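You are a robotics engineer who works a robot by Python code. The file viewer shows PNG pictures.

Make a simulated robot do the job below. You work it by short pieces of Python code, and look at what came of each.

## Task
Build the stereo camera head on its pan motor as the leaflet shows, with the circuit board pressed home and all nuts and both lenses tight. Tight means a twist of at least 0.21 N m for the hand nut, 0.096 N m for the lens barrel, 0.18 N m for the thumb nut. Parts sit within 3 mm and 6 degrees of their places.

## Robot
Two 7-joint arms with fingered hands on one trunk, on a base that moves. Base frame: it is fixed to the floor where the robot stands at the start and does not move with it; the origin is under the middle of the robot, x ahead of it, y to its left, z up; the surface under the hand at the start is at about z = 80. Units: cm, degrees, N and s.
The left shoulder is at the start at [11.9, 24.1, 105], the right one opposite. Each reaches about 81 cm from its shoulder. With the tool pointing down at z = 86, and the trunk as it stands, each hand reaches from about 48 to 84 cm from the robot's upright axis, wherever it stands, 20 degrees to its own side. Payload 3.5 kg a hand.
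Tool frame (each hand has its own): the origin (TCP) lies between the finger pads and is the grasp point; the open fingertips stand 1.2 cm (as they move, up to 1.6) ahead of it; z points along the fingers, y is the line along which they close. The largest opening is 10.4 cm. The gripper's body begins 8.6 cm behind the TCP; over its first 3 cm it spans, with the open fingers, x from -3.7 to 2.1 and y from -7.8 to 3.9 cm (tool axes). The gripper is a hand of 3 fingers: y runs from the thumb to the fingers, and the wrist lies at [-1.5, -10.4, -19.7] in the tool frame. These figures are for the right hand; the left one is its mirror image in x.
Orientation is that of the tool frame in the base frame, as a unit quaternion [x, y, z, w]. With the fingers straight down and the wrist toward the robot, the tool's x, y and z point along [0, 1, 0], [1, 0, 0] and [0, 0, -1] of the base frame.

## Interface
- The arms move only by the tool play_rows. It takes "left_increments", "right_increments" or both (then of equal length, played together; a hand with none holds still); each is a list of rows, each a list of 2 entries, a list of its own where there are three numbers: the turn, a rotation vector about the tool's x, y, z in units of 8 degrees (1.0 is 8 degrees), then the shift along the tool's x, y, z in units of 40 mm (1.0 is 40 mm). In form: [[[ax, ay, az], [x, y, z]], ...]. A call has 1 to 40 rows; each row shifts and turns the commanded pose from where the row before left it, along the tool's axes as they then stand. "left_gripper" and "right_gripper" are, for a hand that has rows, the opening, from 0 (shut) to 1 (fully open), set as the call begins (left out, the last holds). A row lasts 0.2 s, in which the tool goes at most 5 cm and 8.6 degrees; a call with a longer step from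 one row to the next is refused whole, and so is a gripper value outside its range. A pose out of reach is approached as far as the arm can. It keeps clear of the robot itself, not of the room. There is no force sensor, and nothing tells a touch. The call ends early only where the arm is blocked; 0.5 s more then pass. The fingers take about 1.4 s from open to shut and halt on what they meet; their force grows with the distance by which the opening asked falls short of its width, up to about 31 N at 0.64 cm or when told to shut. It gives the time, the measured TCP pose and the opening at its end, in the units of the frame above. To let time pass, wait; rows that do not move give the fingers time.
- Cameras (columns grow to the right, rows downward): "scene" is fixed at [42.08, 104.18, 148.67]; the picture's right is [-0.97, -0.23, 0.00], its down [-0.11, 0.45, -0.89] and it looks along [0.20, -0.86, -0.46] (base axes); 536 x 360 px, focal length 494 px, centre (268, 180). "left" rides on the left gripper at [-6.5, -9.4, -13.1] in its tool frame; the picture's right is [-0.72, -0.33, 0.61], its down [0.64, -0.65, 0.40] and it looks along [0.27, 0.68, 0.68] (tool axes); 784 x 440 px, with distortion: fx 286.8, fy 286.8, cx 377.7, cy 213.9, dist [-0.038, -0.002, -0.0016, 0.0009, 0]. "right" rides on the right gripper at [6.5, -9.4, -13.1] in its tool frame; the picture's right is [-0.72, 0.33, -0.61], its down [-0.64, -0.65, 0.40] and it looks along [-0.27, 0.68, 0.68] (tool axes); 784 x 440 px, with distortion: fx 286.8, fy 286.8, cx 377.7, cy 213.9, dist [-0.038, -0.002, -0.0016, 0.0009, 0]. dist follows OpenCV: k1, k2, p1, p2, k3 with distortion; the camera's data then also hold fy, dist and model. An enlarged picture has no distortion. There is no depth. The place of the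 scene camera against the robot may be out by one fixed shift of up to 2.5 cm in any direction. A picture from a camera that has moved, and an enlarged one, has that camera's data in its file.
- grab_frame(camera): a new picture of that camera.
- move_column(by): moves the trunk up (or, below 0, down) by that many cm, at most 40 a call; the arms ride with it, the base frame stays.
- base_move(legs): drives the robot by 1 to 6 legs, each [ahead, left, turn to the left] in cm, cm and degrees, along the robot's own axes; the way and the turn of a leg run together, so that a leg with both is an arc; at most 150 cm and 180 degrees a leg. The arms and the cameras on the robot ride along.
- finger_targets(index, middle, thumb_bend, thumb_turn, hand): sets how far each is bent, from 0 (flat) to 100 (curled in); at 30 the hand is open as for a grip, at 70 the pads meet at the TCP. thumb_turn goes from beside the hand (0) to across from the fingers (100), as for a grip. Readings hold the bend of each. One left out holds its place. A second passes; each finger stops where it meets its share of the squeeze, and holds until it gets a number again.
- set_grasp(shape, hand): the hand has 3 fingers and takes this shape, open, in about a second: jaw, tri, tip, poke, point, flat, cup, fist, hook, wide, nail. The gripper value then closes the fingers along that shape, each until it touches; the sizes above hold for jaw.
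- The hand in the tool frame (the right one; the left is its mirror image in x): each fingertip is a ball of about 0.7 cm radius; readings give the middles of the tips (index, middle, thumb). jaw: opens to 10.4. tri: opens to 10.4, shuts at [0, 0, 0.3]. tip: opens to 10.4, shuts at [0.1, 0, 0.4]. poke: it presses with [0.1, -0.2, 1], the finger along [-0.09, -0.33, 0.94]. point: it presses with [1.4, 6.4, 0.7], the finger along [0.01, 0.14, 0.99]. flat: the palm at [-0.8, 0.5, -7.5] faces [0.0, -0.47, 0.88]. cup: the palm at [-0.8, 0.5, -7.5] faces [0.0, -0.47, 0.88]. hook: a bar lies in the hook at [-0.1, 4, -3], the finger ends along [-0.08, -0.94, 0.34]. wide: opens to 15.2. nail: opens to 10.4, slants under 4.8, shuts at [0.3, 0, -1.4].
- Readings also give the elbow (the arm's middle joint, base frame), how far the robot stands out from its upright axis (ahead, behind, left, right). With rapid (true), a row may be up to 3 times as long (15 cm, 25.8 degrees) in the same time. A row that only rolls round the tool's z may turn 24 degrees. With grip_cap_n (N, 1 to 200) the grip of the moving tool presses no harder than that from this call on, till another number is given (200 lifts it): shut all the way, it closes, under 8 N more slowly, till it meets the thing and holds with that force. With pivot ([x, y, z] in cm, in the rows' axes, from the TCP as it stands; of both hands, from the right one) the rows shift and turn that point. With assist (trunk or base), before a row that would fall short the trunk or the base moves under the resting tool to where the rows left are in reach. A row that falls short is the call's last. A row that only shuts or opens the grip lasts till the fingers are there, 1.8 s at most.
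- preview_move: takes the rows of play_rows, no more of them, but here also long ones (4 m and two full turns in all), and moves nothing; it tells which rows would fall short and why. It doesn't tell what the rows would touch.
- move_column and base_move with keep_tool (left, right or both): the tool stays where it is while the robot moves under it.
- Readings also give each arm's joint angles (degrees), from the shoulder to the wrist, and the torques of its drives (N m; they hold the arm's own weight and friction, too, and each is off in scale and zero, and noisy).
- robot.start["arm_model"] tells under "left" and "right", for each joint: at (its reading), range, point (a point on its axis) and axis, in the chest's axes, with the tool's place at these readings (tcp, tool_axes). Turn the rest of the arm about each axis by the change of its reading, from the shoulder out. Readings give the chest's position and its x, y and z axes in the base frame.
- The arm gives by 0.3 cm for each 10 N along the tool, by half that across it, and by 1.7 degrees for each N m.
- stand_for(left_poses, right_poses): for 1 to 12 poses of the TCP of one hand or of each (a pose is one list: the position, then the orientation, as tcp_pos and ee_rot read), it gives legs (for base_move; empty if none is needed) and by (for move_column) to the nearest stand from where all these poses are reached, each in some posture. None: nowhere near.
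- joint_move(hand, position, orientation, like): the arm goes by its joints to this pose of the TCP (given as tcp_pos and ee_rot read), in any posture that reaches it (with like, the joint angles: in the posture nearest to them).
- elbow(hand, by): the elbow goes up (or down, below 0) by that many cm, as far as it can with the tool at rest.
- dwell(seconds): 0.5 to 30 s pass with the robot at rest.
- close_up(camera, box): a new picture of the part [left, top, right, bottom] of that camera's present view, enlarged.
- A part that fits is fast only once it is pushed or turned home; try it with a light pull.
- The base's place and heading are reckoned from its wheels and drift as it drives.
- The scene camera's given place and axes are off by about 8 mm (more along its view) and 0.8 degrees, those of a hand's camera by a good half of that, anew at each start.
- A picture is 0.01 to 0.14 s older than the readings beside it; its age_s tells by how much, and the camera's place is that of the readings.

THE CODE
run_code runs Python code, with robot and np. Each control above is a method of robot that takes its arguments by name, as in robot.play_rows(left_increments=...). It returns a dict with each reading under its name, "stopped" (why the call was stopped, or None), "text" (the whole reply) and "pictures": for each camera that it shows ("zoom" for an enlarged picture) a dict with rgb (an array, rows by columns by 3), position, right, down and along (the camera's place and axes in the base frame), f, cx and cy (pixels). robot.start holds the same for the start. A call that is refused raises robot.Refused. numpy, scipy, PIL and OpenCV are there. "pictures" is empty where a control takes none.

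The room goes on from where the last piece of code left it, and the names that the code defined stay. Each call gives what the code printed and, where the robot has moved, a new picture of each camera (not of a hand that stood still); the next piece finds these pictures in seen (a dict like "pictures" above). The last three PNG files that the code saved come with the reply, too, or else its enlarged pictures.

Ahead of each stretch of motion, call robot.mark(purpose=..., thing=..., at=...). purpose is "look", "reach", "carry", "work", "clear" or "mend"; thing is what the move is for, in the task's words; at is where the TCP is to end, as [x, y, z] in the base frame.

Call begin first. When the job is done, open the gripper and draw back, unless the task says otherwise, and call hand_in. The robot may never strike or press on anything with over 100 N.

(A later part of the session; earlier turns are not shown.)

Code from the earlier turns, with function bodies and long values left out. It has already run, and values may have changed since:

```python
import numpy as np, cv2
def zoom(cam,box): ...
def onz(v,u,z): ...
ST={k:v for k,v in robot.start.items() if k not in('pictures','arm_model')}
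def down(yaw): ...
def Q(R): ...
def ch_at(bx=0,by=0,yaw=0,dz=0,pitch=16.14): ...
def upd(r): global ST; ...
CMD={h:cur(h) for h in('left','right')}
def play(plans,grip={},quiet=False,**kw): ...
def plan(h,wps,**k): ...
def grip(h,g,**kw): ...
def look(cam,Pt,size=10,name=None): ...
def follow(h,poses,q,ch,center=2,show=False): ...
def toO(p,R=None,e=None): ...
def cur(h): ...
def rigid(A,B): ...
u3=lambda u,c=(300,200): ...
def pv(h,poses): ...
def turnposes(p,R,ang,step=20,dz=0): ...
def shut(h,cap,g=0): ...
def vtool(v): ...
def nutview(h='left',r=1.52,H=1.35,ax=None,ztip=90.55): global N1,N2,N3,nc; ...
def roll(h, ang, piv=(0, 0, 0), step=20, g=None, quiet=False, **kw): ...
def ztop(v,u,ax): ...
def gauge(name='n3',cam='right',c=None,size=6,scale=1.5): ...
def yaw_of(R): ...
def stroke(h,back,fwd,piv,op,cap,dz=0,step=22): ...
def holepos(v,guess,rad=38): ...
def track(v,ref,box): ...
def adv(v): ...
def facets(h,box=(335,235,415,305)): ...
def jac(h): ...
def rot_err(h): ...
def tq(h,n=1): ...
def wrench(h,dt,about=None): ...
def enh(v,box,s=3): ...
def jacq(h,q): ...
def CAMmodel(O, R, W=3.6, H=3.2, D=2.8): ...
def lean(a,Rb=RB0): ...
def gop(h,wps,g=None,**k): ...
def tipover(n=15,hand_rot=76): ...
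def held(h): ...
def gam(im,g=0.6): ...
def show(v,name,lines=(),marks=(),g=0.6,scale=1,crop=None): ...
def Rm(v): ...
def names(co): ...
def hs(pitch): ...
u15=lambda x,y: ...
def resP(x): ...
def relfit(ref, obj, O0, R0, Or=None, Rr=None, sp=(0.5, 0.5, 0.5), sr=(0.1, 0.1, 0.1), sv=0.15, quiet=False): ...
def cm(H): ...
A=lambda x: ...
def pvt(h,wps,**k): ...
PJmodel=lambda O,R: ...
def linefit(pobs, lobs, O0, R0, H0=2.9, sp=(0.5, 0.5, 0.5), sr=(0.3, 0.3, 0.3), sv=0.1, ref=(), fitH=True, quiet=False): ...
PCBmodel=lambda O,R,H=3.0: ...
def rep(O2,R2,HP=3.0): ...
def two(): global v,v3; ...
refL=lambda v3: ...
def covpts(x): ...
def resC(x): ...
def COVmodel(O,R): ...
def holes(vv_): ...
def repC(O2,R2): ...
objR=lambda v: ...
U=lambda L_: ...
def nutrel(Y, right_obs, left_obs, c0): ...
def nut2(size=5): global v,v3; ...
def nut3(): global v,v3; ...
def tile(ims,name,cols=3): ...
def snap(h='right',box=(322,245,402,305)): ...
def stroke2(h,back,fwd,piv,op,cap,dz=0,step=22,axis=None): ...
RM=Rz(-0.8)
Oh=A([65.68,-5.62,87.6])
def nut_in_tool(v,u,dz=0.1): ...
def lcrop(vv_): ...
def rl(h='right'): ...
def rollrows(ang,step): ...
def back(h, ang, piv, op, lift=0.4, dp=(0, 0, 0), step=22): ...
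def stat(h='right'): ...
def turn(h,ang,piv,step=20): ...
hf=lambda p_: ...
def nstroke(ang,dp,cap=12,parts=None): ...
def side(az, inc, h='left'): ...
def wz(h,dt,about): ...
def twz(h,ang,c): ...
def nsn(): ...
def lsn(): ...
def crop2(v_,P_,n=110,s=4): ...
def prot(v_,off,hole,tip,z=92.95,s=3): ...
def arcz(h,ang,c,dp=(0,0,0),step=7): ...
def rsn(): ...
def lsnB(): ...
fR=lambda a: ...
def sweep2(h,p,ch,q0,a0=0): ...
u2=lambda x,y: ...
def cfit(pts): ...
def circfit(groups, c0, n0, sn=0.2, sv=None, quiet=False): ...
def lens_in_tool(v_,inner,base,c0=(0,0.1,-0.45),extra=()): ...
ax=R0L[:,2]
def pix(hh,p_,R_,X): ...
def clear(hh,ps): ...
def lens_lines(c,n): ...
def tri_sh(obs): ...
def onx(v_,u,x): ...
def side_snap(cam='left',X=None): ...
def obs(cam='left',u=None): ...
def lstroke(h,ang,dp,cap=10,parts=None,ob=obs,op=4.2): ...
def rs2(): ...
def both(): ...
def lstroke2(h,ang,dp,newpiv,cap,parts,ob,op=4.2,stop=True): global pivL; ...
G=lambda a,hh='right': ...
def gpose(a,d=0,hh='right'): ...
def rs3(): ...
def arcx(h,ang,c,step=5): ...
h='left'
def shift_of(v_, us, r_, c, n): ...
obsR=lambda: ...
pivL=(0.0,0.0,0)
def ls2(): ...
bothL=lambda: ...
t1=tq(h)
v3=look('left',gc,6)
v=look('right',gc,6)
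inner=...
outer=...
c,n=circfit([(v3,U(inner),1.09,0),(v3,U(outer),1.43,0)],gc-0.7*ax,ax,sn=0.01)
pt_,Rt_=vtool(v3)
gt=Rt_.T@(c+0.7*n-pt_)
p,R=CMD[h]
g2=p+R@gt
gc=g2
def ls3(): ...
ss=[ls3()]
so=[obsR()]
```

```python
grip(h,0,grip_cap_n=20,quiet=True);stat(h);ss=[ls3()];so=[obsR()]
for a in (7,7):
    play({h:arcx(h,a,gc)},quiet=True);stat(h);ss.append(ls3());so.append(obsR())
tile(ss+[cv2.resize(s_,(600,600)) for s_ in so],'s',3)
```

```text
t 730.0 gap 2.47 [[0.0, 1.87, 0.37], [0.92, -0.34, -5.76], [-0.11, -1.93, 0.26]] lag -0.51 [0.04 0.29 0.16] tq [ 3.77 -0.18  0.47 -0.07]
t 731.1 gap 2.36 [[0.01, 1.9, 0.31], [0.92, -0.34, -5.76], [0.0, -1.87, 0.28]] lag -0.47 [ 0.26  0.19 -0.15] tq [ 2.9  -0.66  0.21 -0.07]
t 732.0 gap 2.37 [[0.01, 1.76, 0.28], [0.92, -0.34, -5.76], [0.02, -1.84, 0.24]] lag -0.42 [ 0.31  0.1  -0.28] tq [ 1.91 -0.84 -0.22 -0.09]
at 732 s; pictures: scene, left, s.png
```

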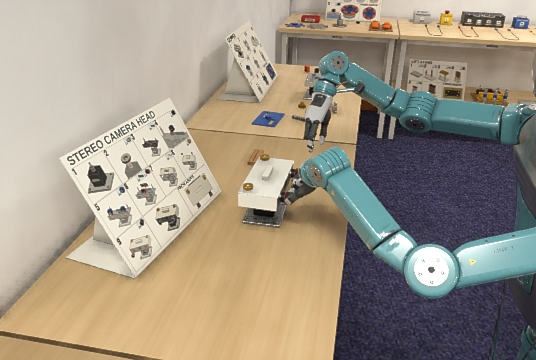

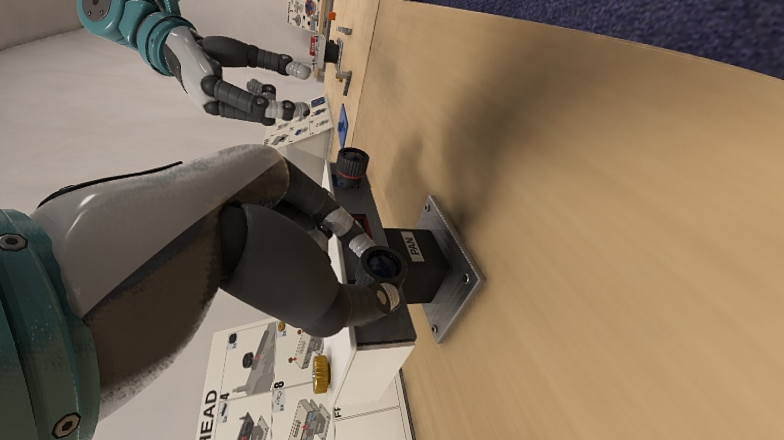

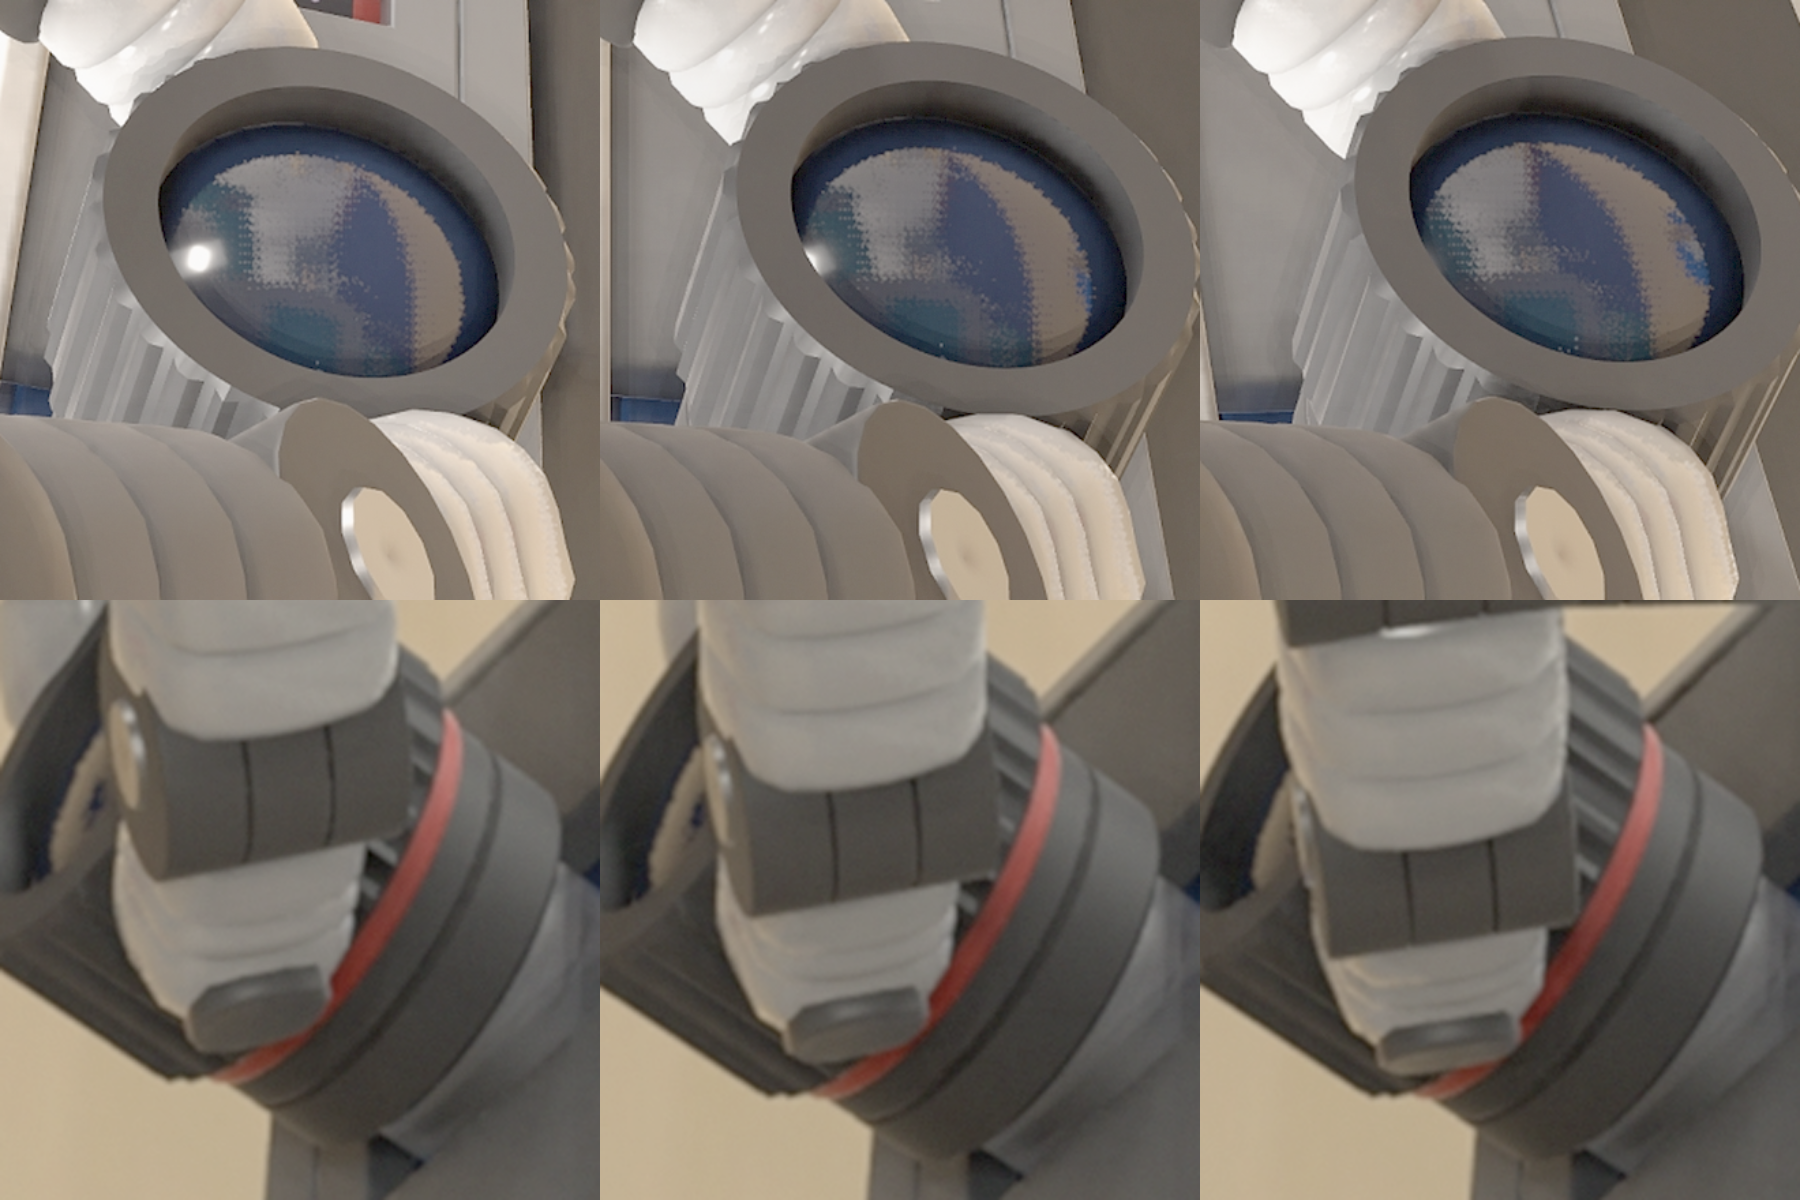

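```python
t1=tq(h)
robot.mark(purpose='clear',thing='lens barrel',at=[49,14,100])
grip(h,4.8)
Jm,RR=jac(h);sig=np.array([.35,.35,.3,.25,.12,.12,.04]);d=(toO(gc)-A(ST[h+'_tcp_pos']))/100;Jm=Jm.copy();Jm[:,:3]+=np.cross(Jm[:,3:],d)
A_=Jm/sig[:,None];Pr=np.diag([.1,.1,.1,1,10,10]);C=np.linalg.inv(A_.T@A_+Pr@Pr);w=C@A_.T@((t1-tq(h))/sig);print('F',w[:3],'twist %.2f +- %.2f'%(w[3],np.sqrt(C[3,3])))
p,R=CMD[h]
print(pix('left',A([49,14,100]),G(-95,'left'),Oh+[0,0,2]))
gop(h,[(p-4*R[:,2],R),(A([49,14,100]),G(-95,'left'))],g=8,v=2)
```

```text
left t 733.6 tcp [58.07  1.32 90.05] meas-cmd [ 0.17 -0.04 -0.03] [-0.21  0.14 -0.11] gap 4.85 q [ 80.  13. -41.  74.  65. -66. -61.] stopped None
F [ 1.8   1.92 -4.68] twist 0.34 +- 0.14
(np.float64(386.0), np.float64(239.0), np.float64(44.8), array([ 36.,  24., 106.]))
left t 736.5 tcp [ 49.18  14.03 100.02] meas-cmd [0.18 0.03 0.02] [ 0.01 -0.01  0.12] gap 7.75 q [ 81.  33. -30. 101.  78. -84. -51.] stopped None
at 737 s; pictures: scene, left
```

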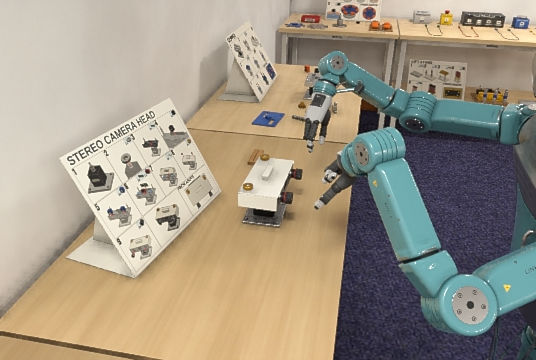

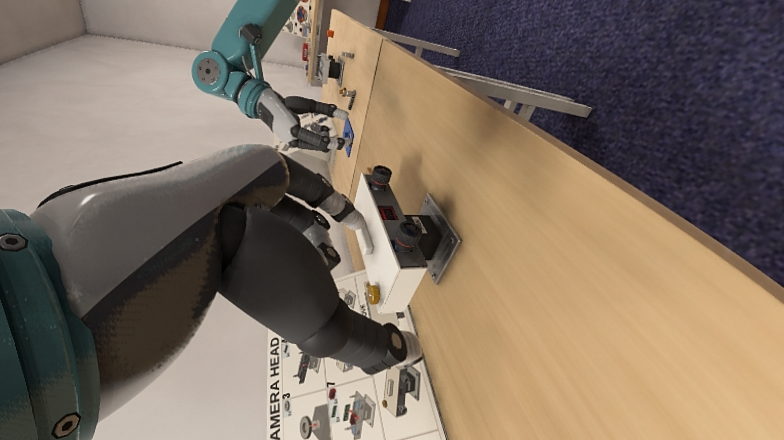

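```python
w3=look('left',Oh+RM@[-4,0,-0.5],20);show(w3,'a',scale=1.5,g=.55)
w2=look('right',Oh+RM@[-6,0,2],16);show(w2,'b',scale=1.5,g=.55)
w1=look('scene',Oh+RM@[-2,0,0],16);show(w1,'c',scale=2,g=.6)
```

```text
at 737 s; pictures: a.png, b.png, c.png
```

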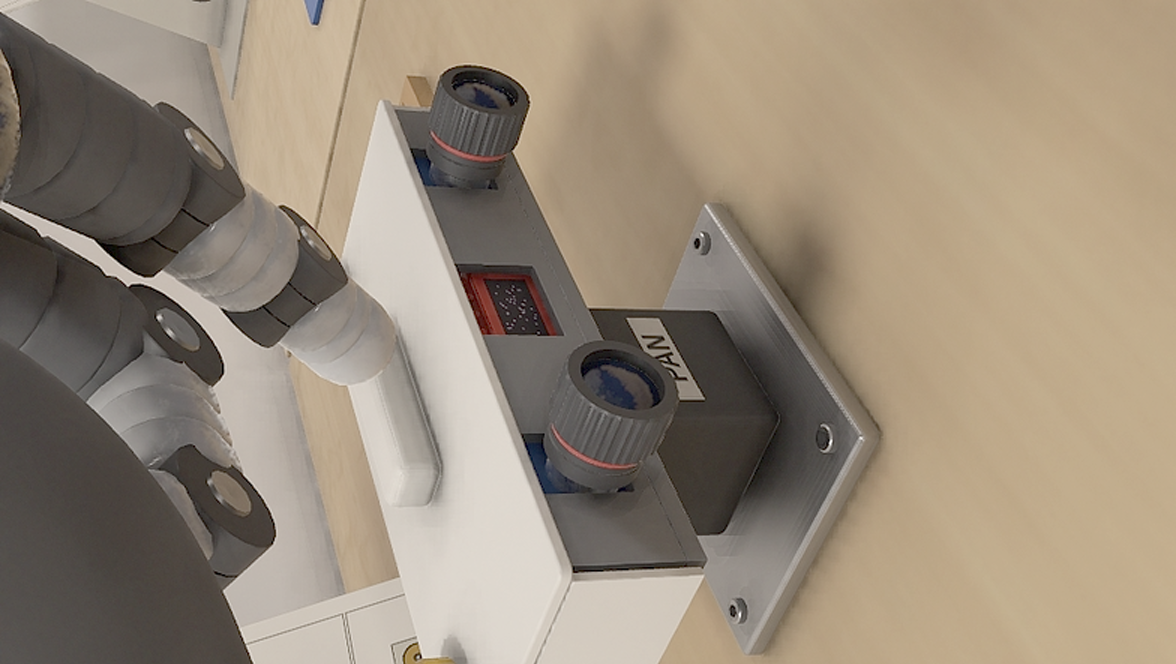

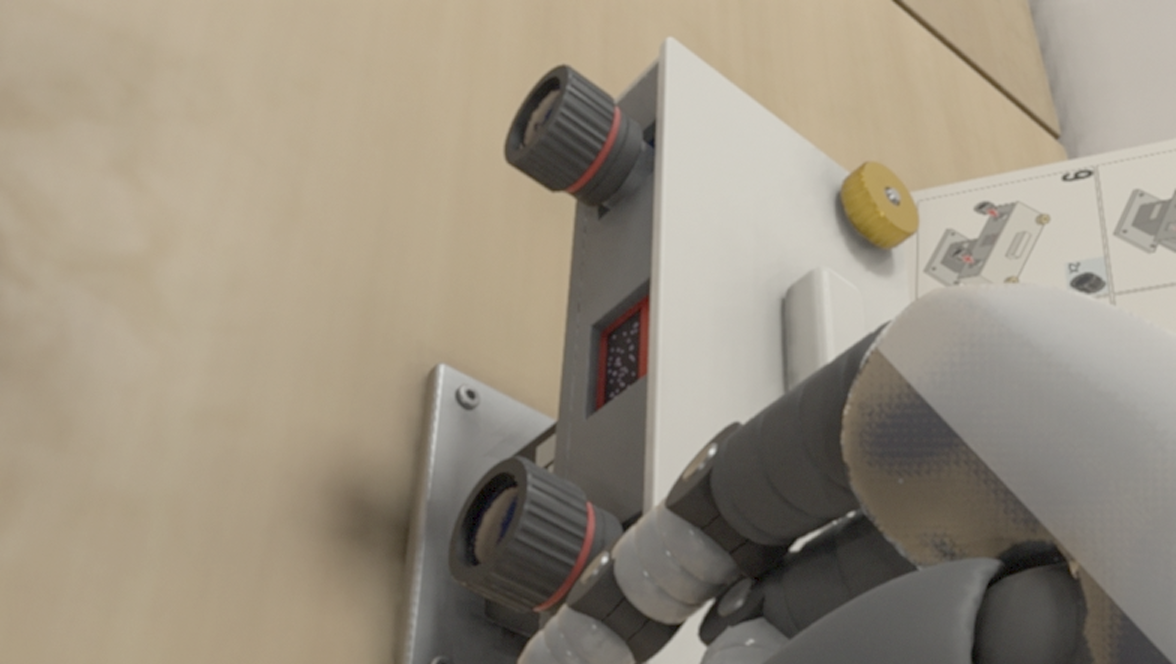

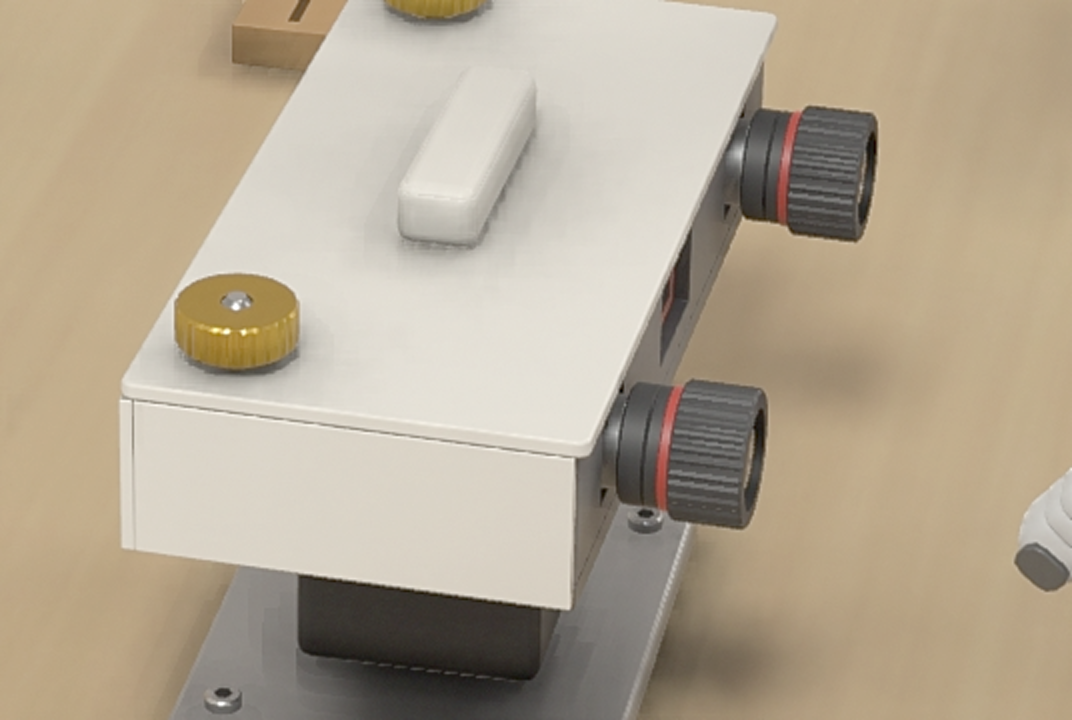

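```python
ang=lambda a,b:np.degrees(np.arctan2(-(b-a)[0],(b-a)[1]))
e1=onz(w3,u15(386,103),91.7);e2=onz(w3,u15(566,572),91.7);b1=onz(w3,u15(701,242),80.9);b2=onz(w3,u15(825,438),80.9)
print('left cam: cover',e1,e2,ang(e1,e2),'plate',b1,b2,ang(b1,b2))
e1=onz(w2,u15(652,500),91.7);e2=onz(w2,u15(669,42),91.7);b1=onz(w2,u15(404,660),80.5);b2=onz(w2,u15(433,372),80.5)
print('right cam: cover',e1,e2,ang(e1,e2),'plate edge',ang(b1,b2))
e1=onz(w1,u2(775,18),91.7);e2=onz(w1,u2(592,443),91.7);print('scene cover',e1,e2,ang(e1,e2))
for nm,P_ in (('L',A([57.5,0.9,89.7])),('R',A([57.4,-12.2,89.7]))):
    z=look('left',P_+ax*1.2,5);globals()['z'+nm]=z;show(z,'l'+nm,scale=1.5,g=.5)
```

```text
left cam: cover [ 59.9  -15.16  91.7 ] [60.23  4.92 91.7 ] -0.952630651302048 plate [ 61.8  -10.56  80.9 ] [61.71 -0.84 80.9 ] 0.5259657471523997
right cam: cover [ 60.03 -11.45  91.7 ] [60.4   4.34 91.7 ] -1.3358306333122147 plate edge 1.72145942391058
scene cover [ 60.23 -15.74  91.7 ] [60.41  4.74 91.7 ] -0.47748054355493735
at 737 s; pictures: lL.png, lR.png
```

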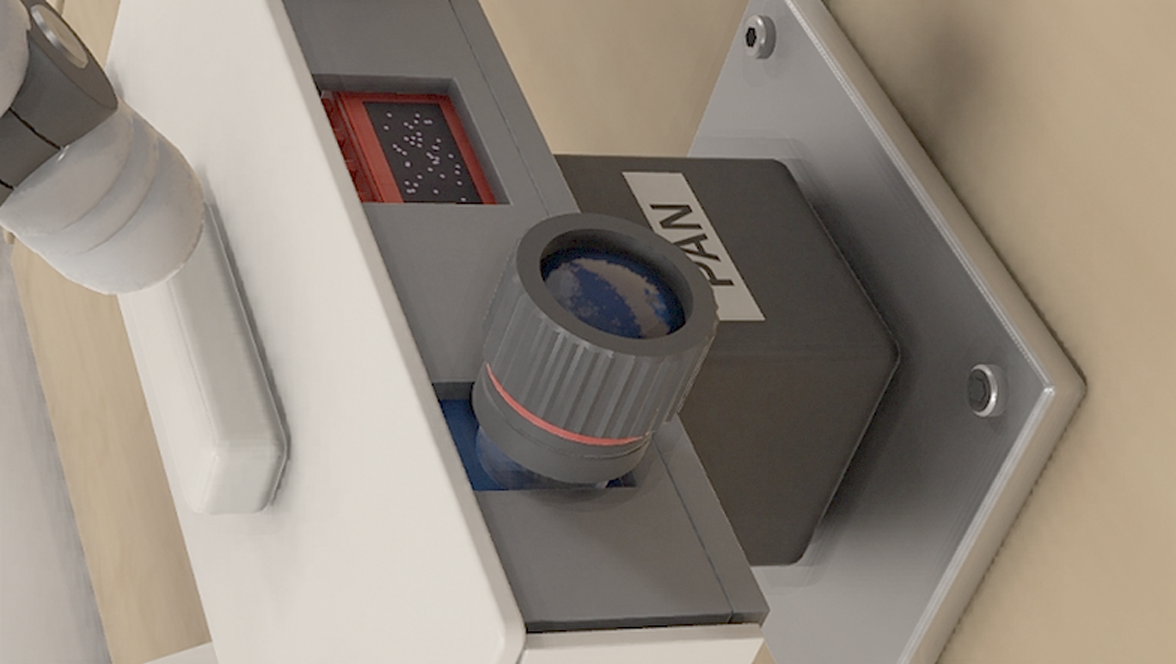

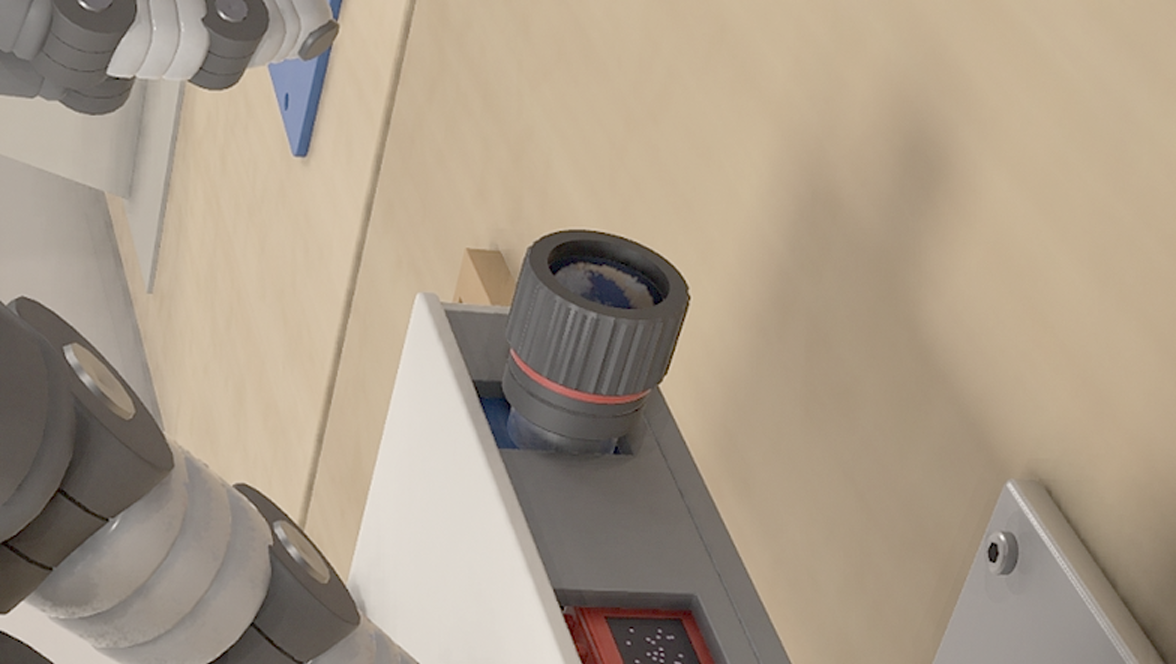

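```python
cl,nl=circfit([(zL,U([(541,268),(552,240),(585,228),(630,238),(672,268),(692,302),(682,330),(645,339),(600,328),(560,300)]),1.09,0),(zL,U([(473,400),(483,435),(515,465),(560,482),(605,482),(635,468)]),1.27,2.6)],A([57.5,0.9,89.7]),ax)
cr,nr=circfit([(zR,U([(547,262),(556,245),(585,239),(625,247),(658,268),(670,290),(660,305),(630,309),(590,300),(558,281)]),1.09,0),(zR,U([(504,388),(515,408),(545,428),(585,439),(620,436),(638,422)]),1.27,2.6)],A([57.4,-12.2,89.7]),ax)
for n_ in (nl,nr): print('off axis',np.degrees(np.arccos(n_@ax)).round(1))
robot.mark(purpose='clear',thing='stereo camera head',at=[47,-26,100])
gop('right',[(A([47,-26,100]),down(65))],g=8,v=2)
w1=look('scene',Oh+RM@[-2,0,0],40);show(w1,'c',scale=2,g=.7)
```

```text
c [57.33  1.38 89.86] n [0.999, 0.007, 0.031] rms 0.018 sd [0.08 0.09 0.06] [0.42 0.49]
c [ 57.13 -11.8   89.8 ] n [1.0, -0.025, 0.005] rms 0.010 sd [0.08 0.13 0.06] [0.44 0.49]
off axis 2.6
off axis 0.3
right t 738.4 tcp [ 46.99 -25.95  99.98] meas-cmd [-0.01  0.05 -0.02] [-0.5  -0.12  0.24] gap 7.77 q [  92.   39.  -33.   79.   88. -103.  -30.] stopped None
at 738 s; pictures: scene, right, c.png
```

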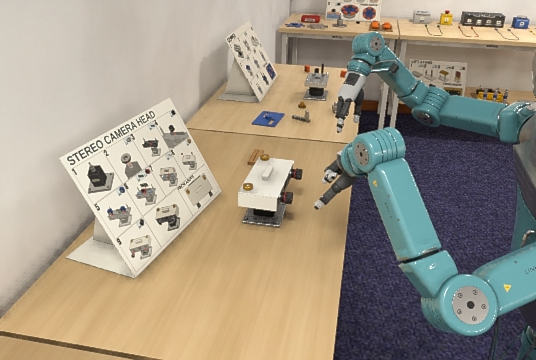

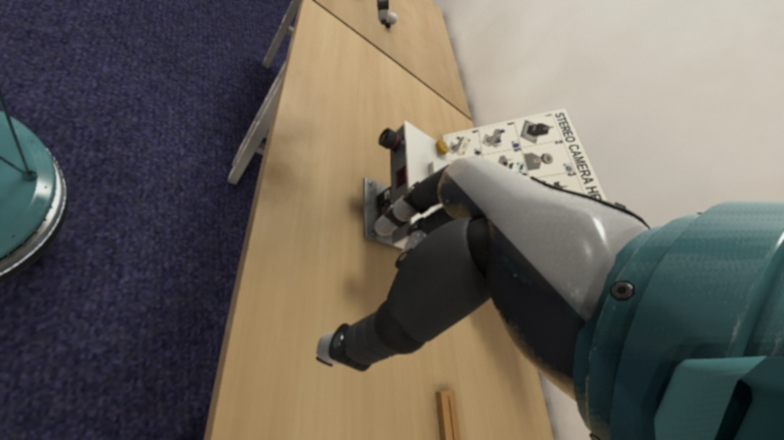

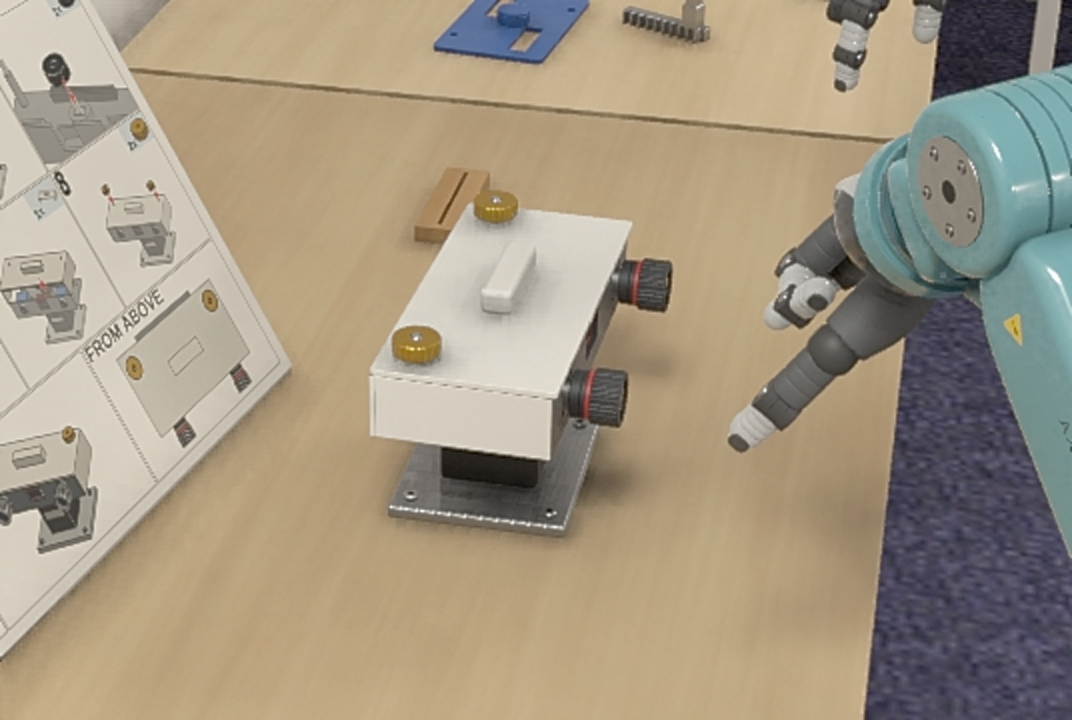

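Request:
hand_in()

```text
Handed in.
```

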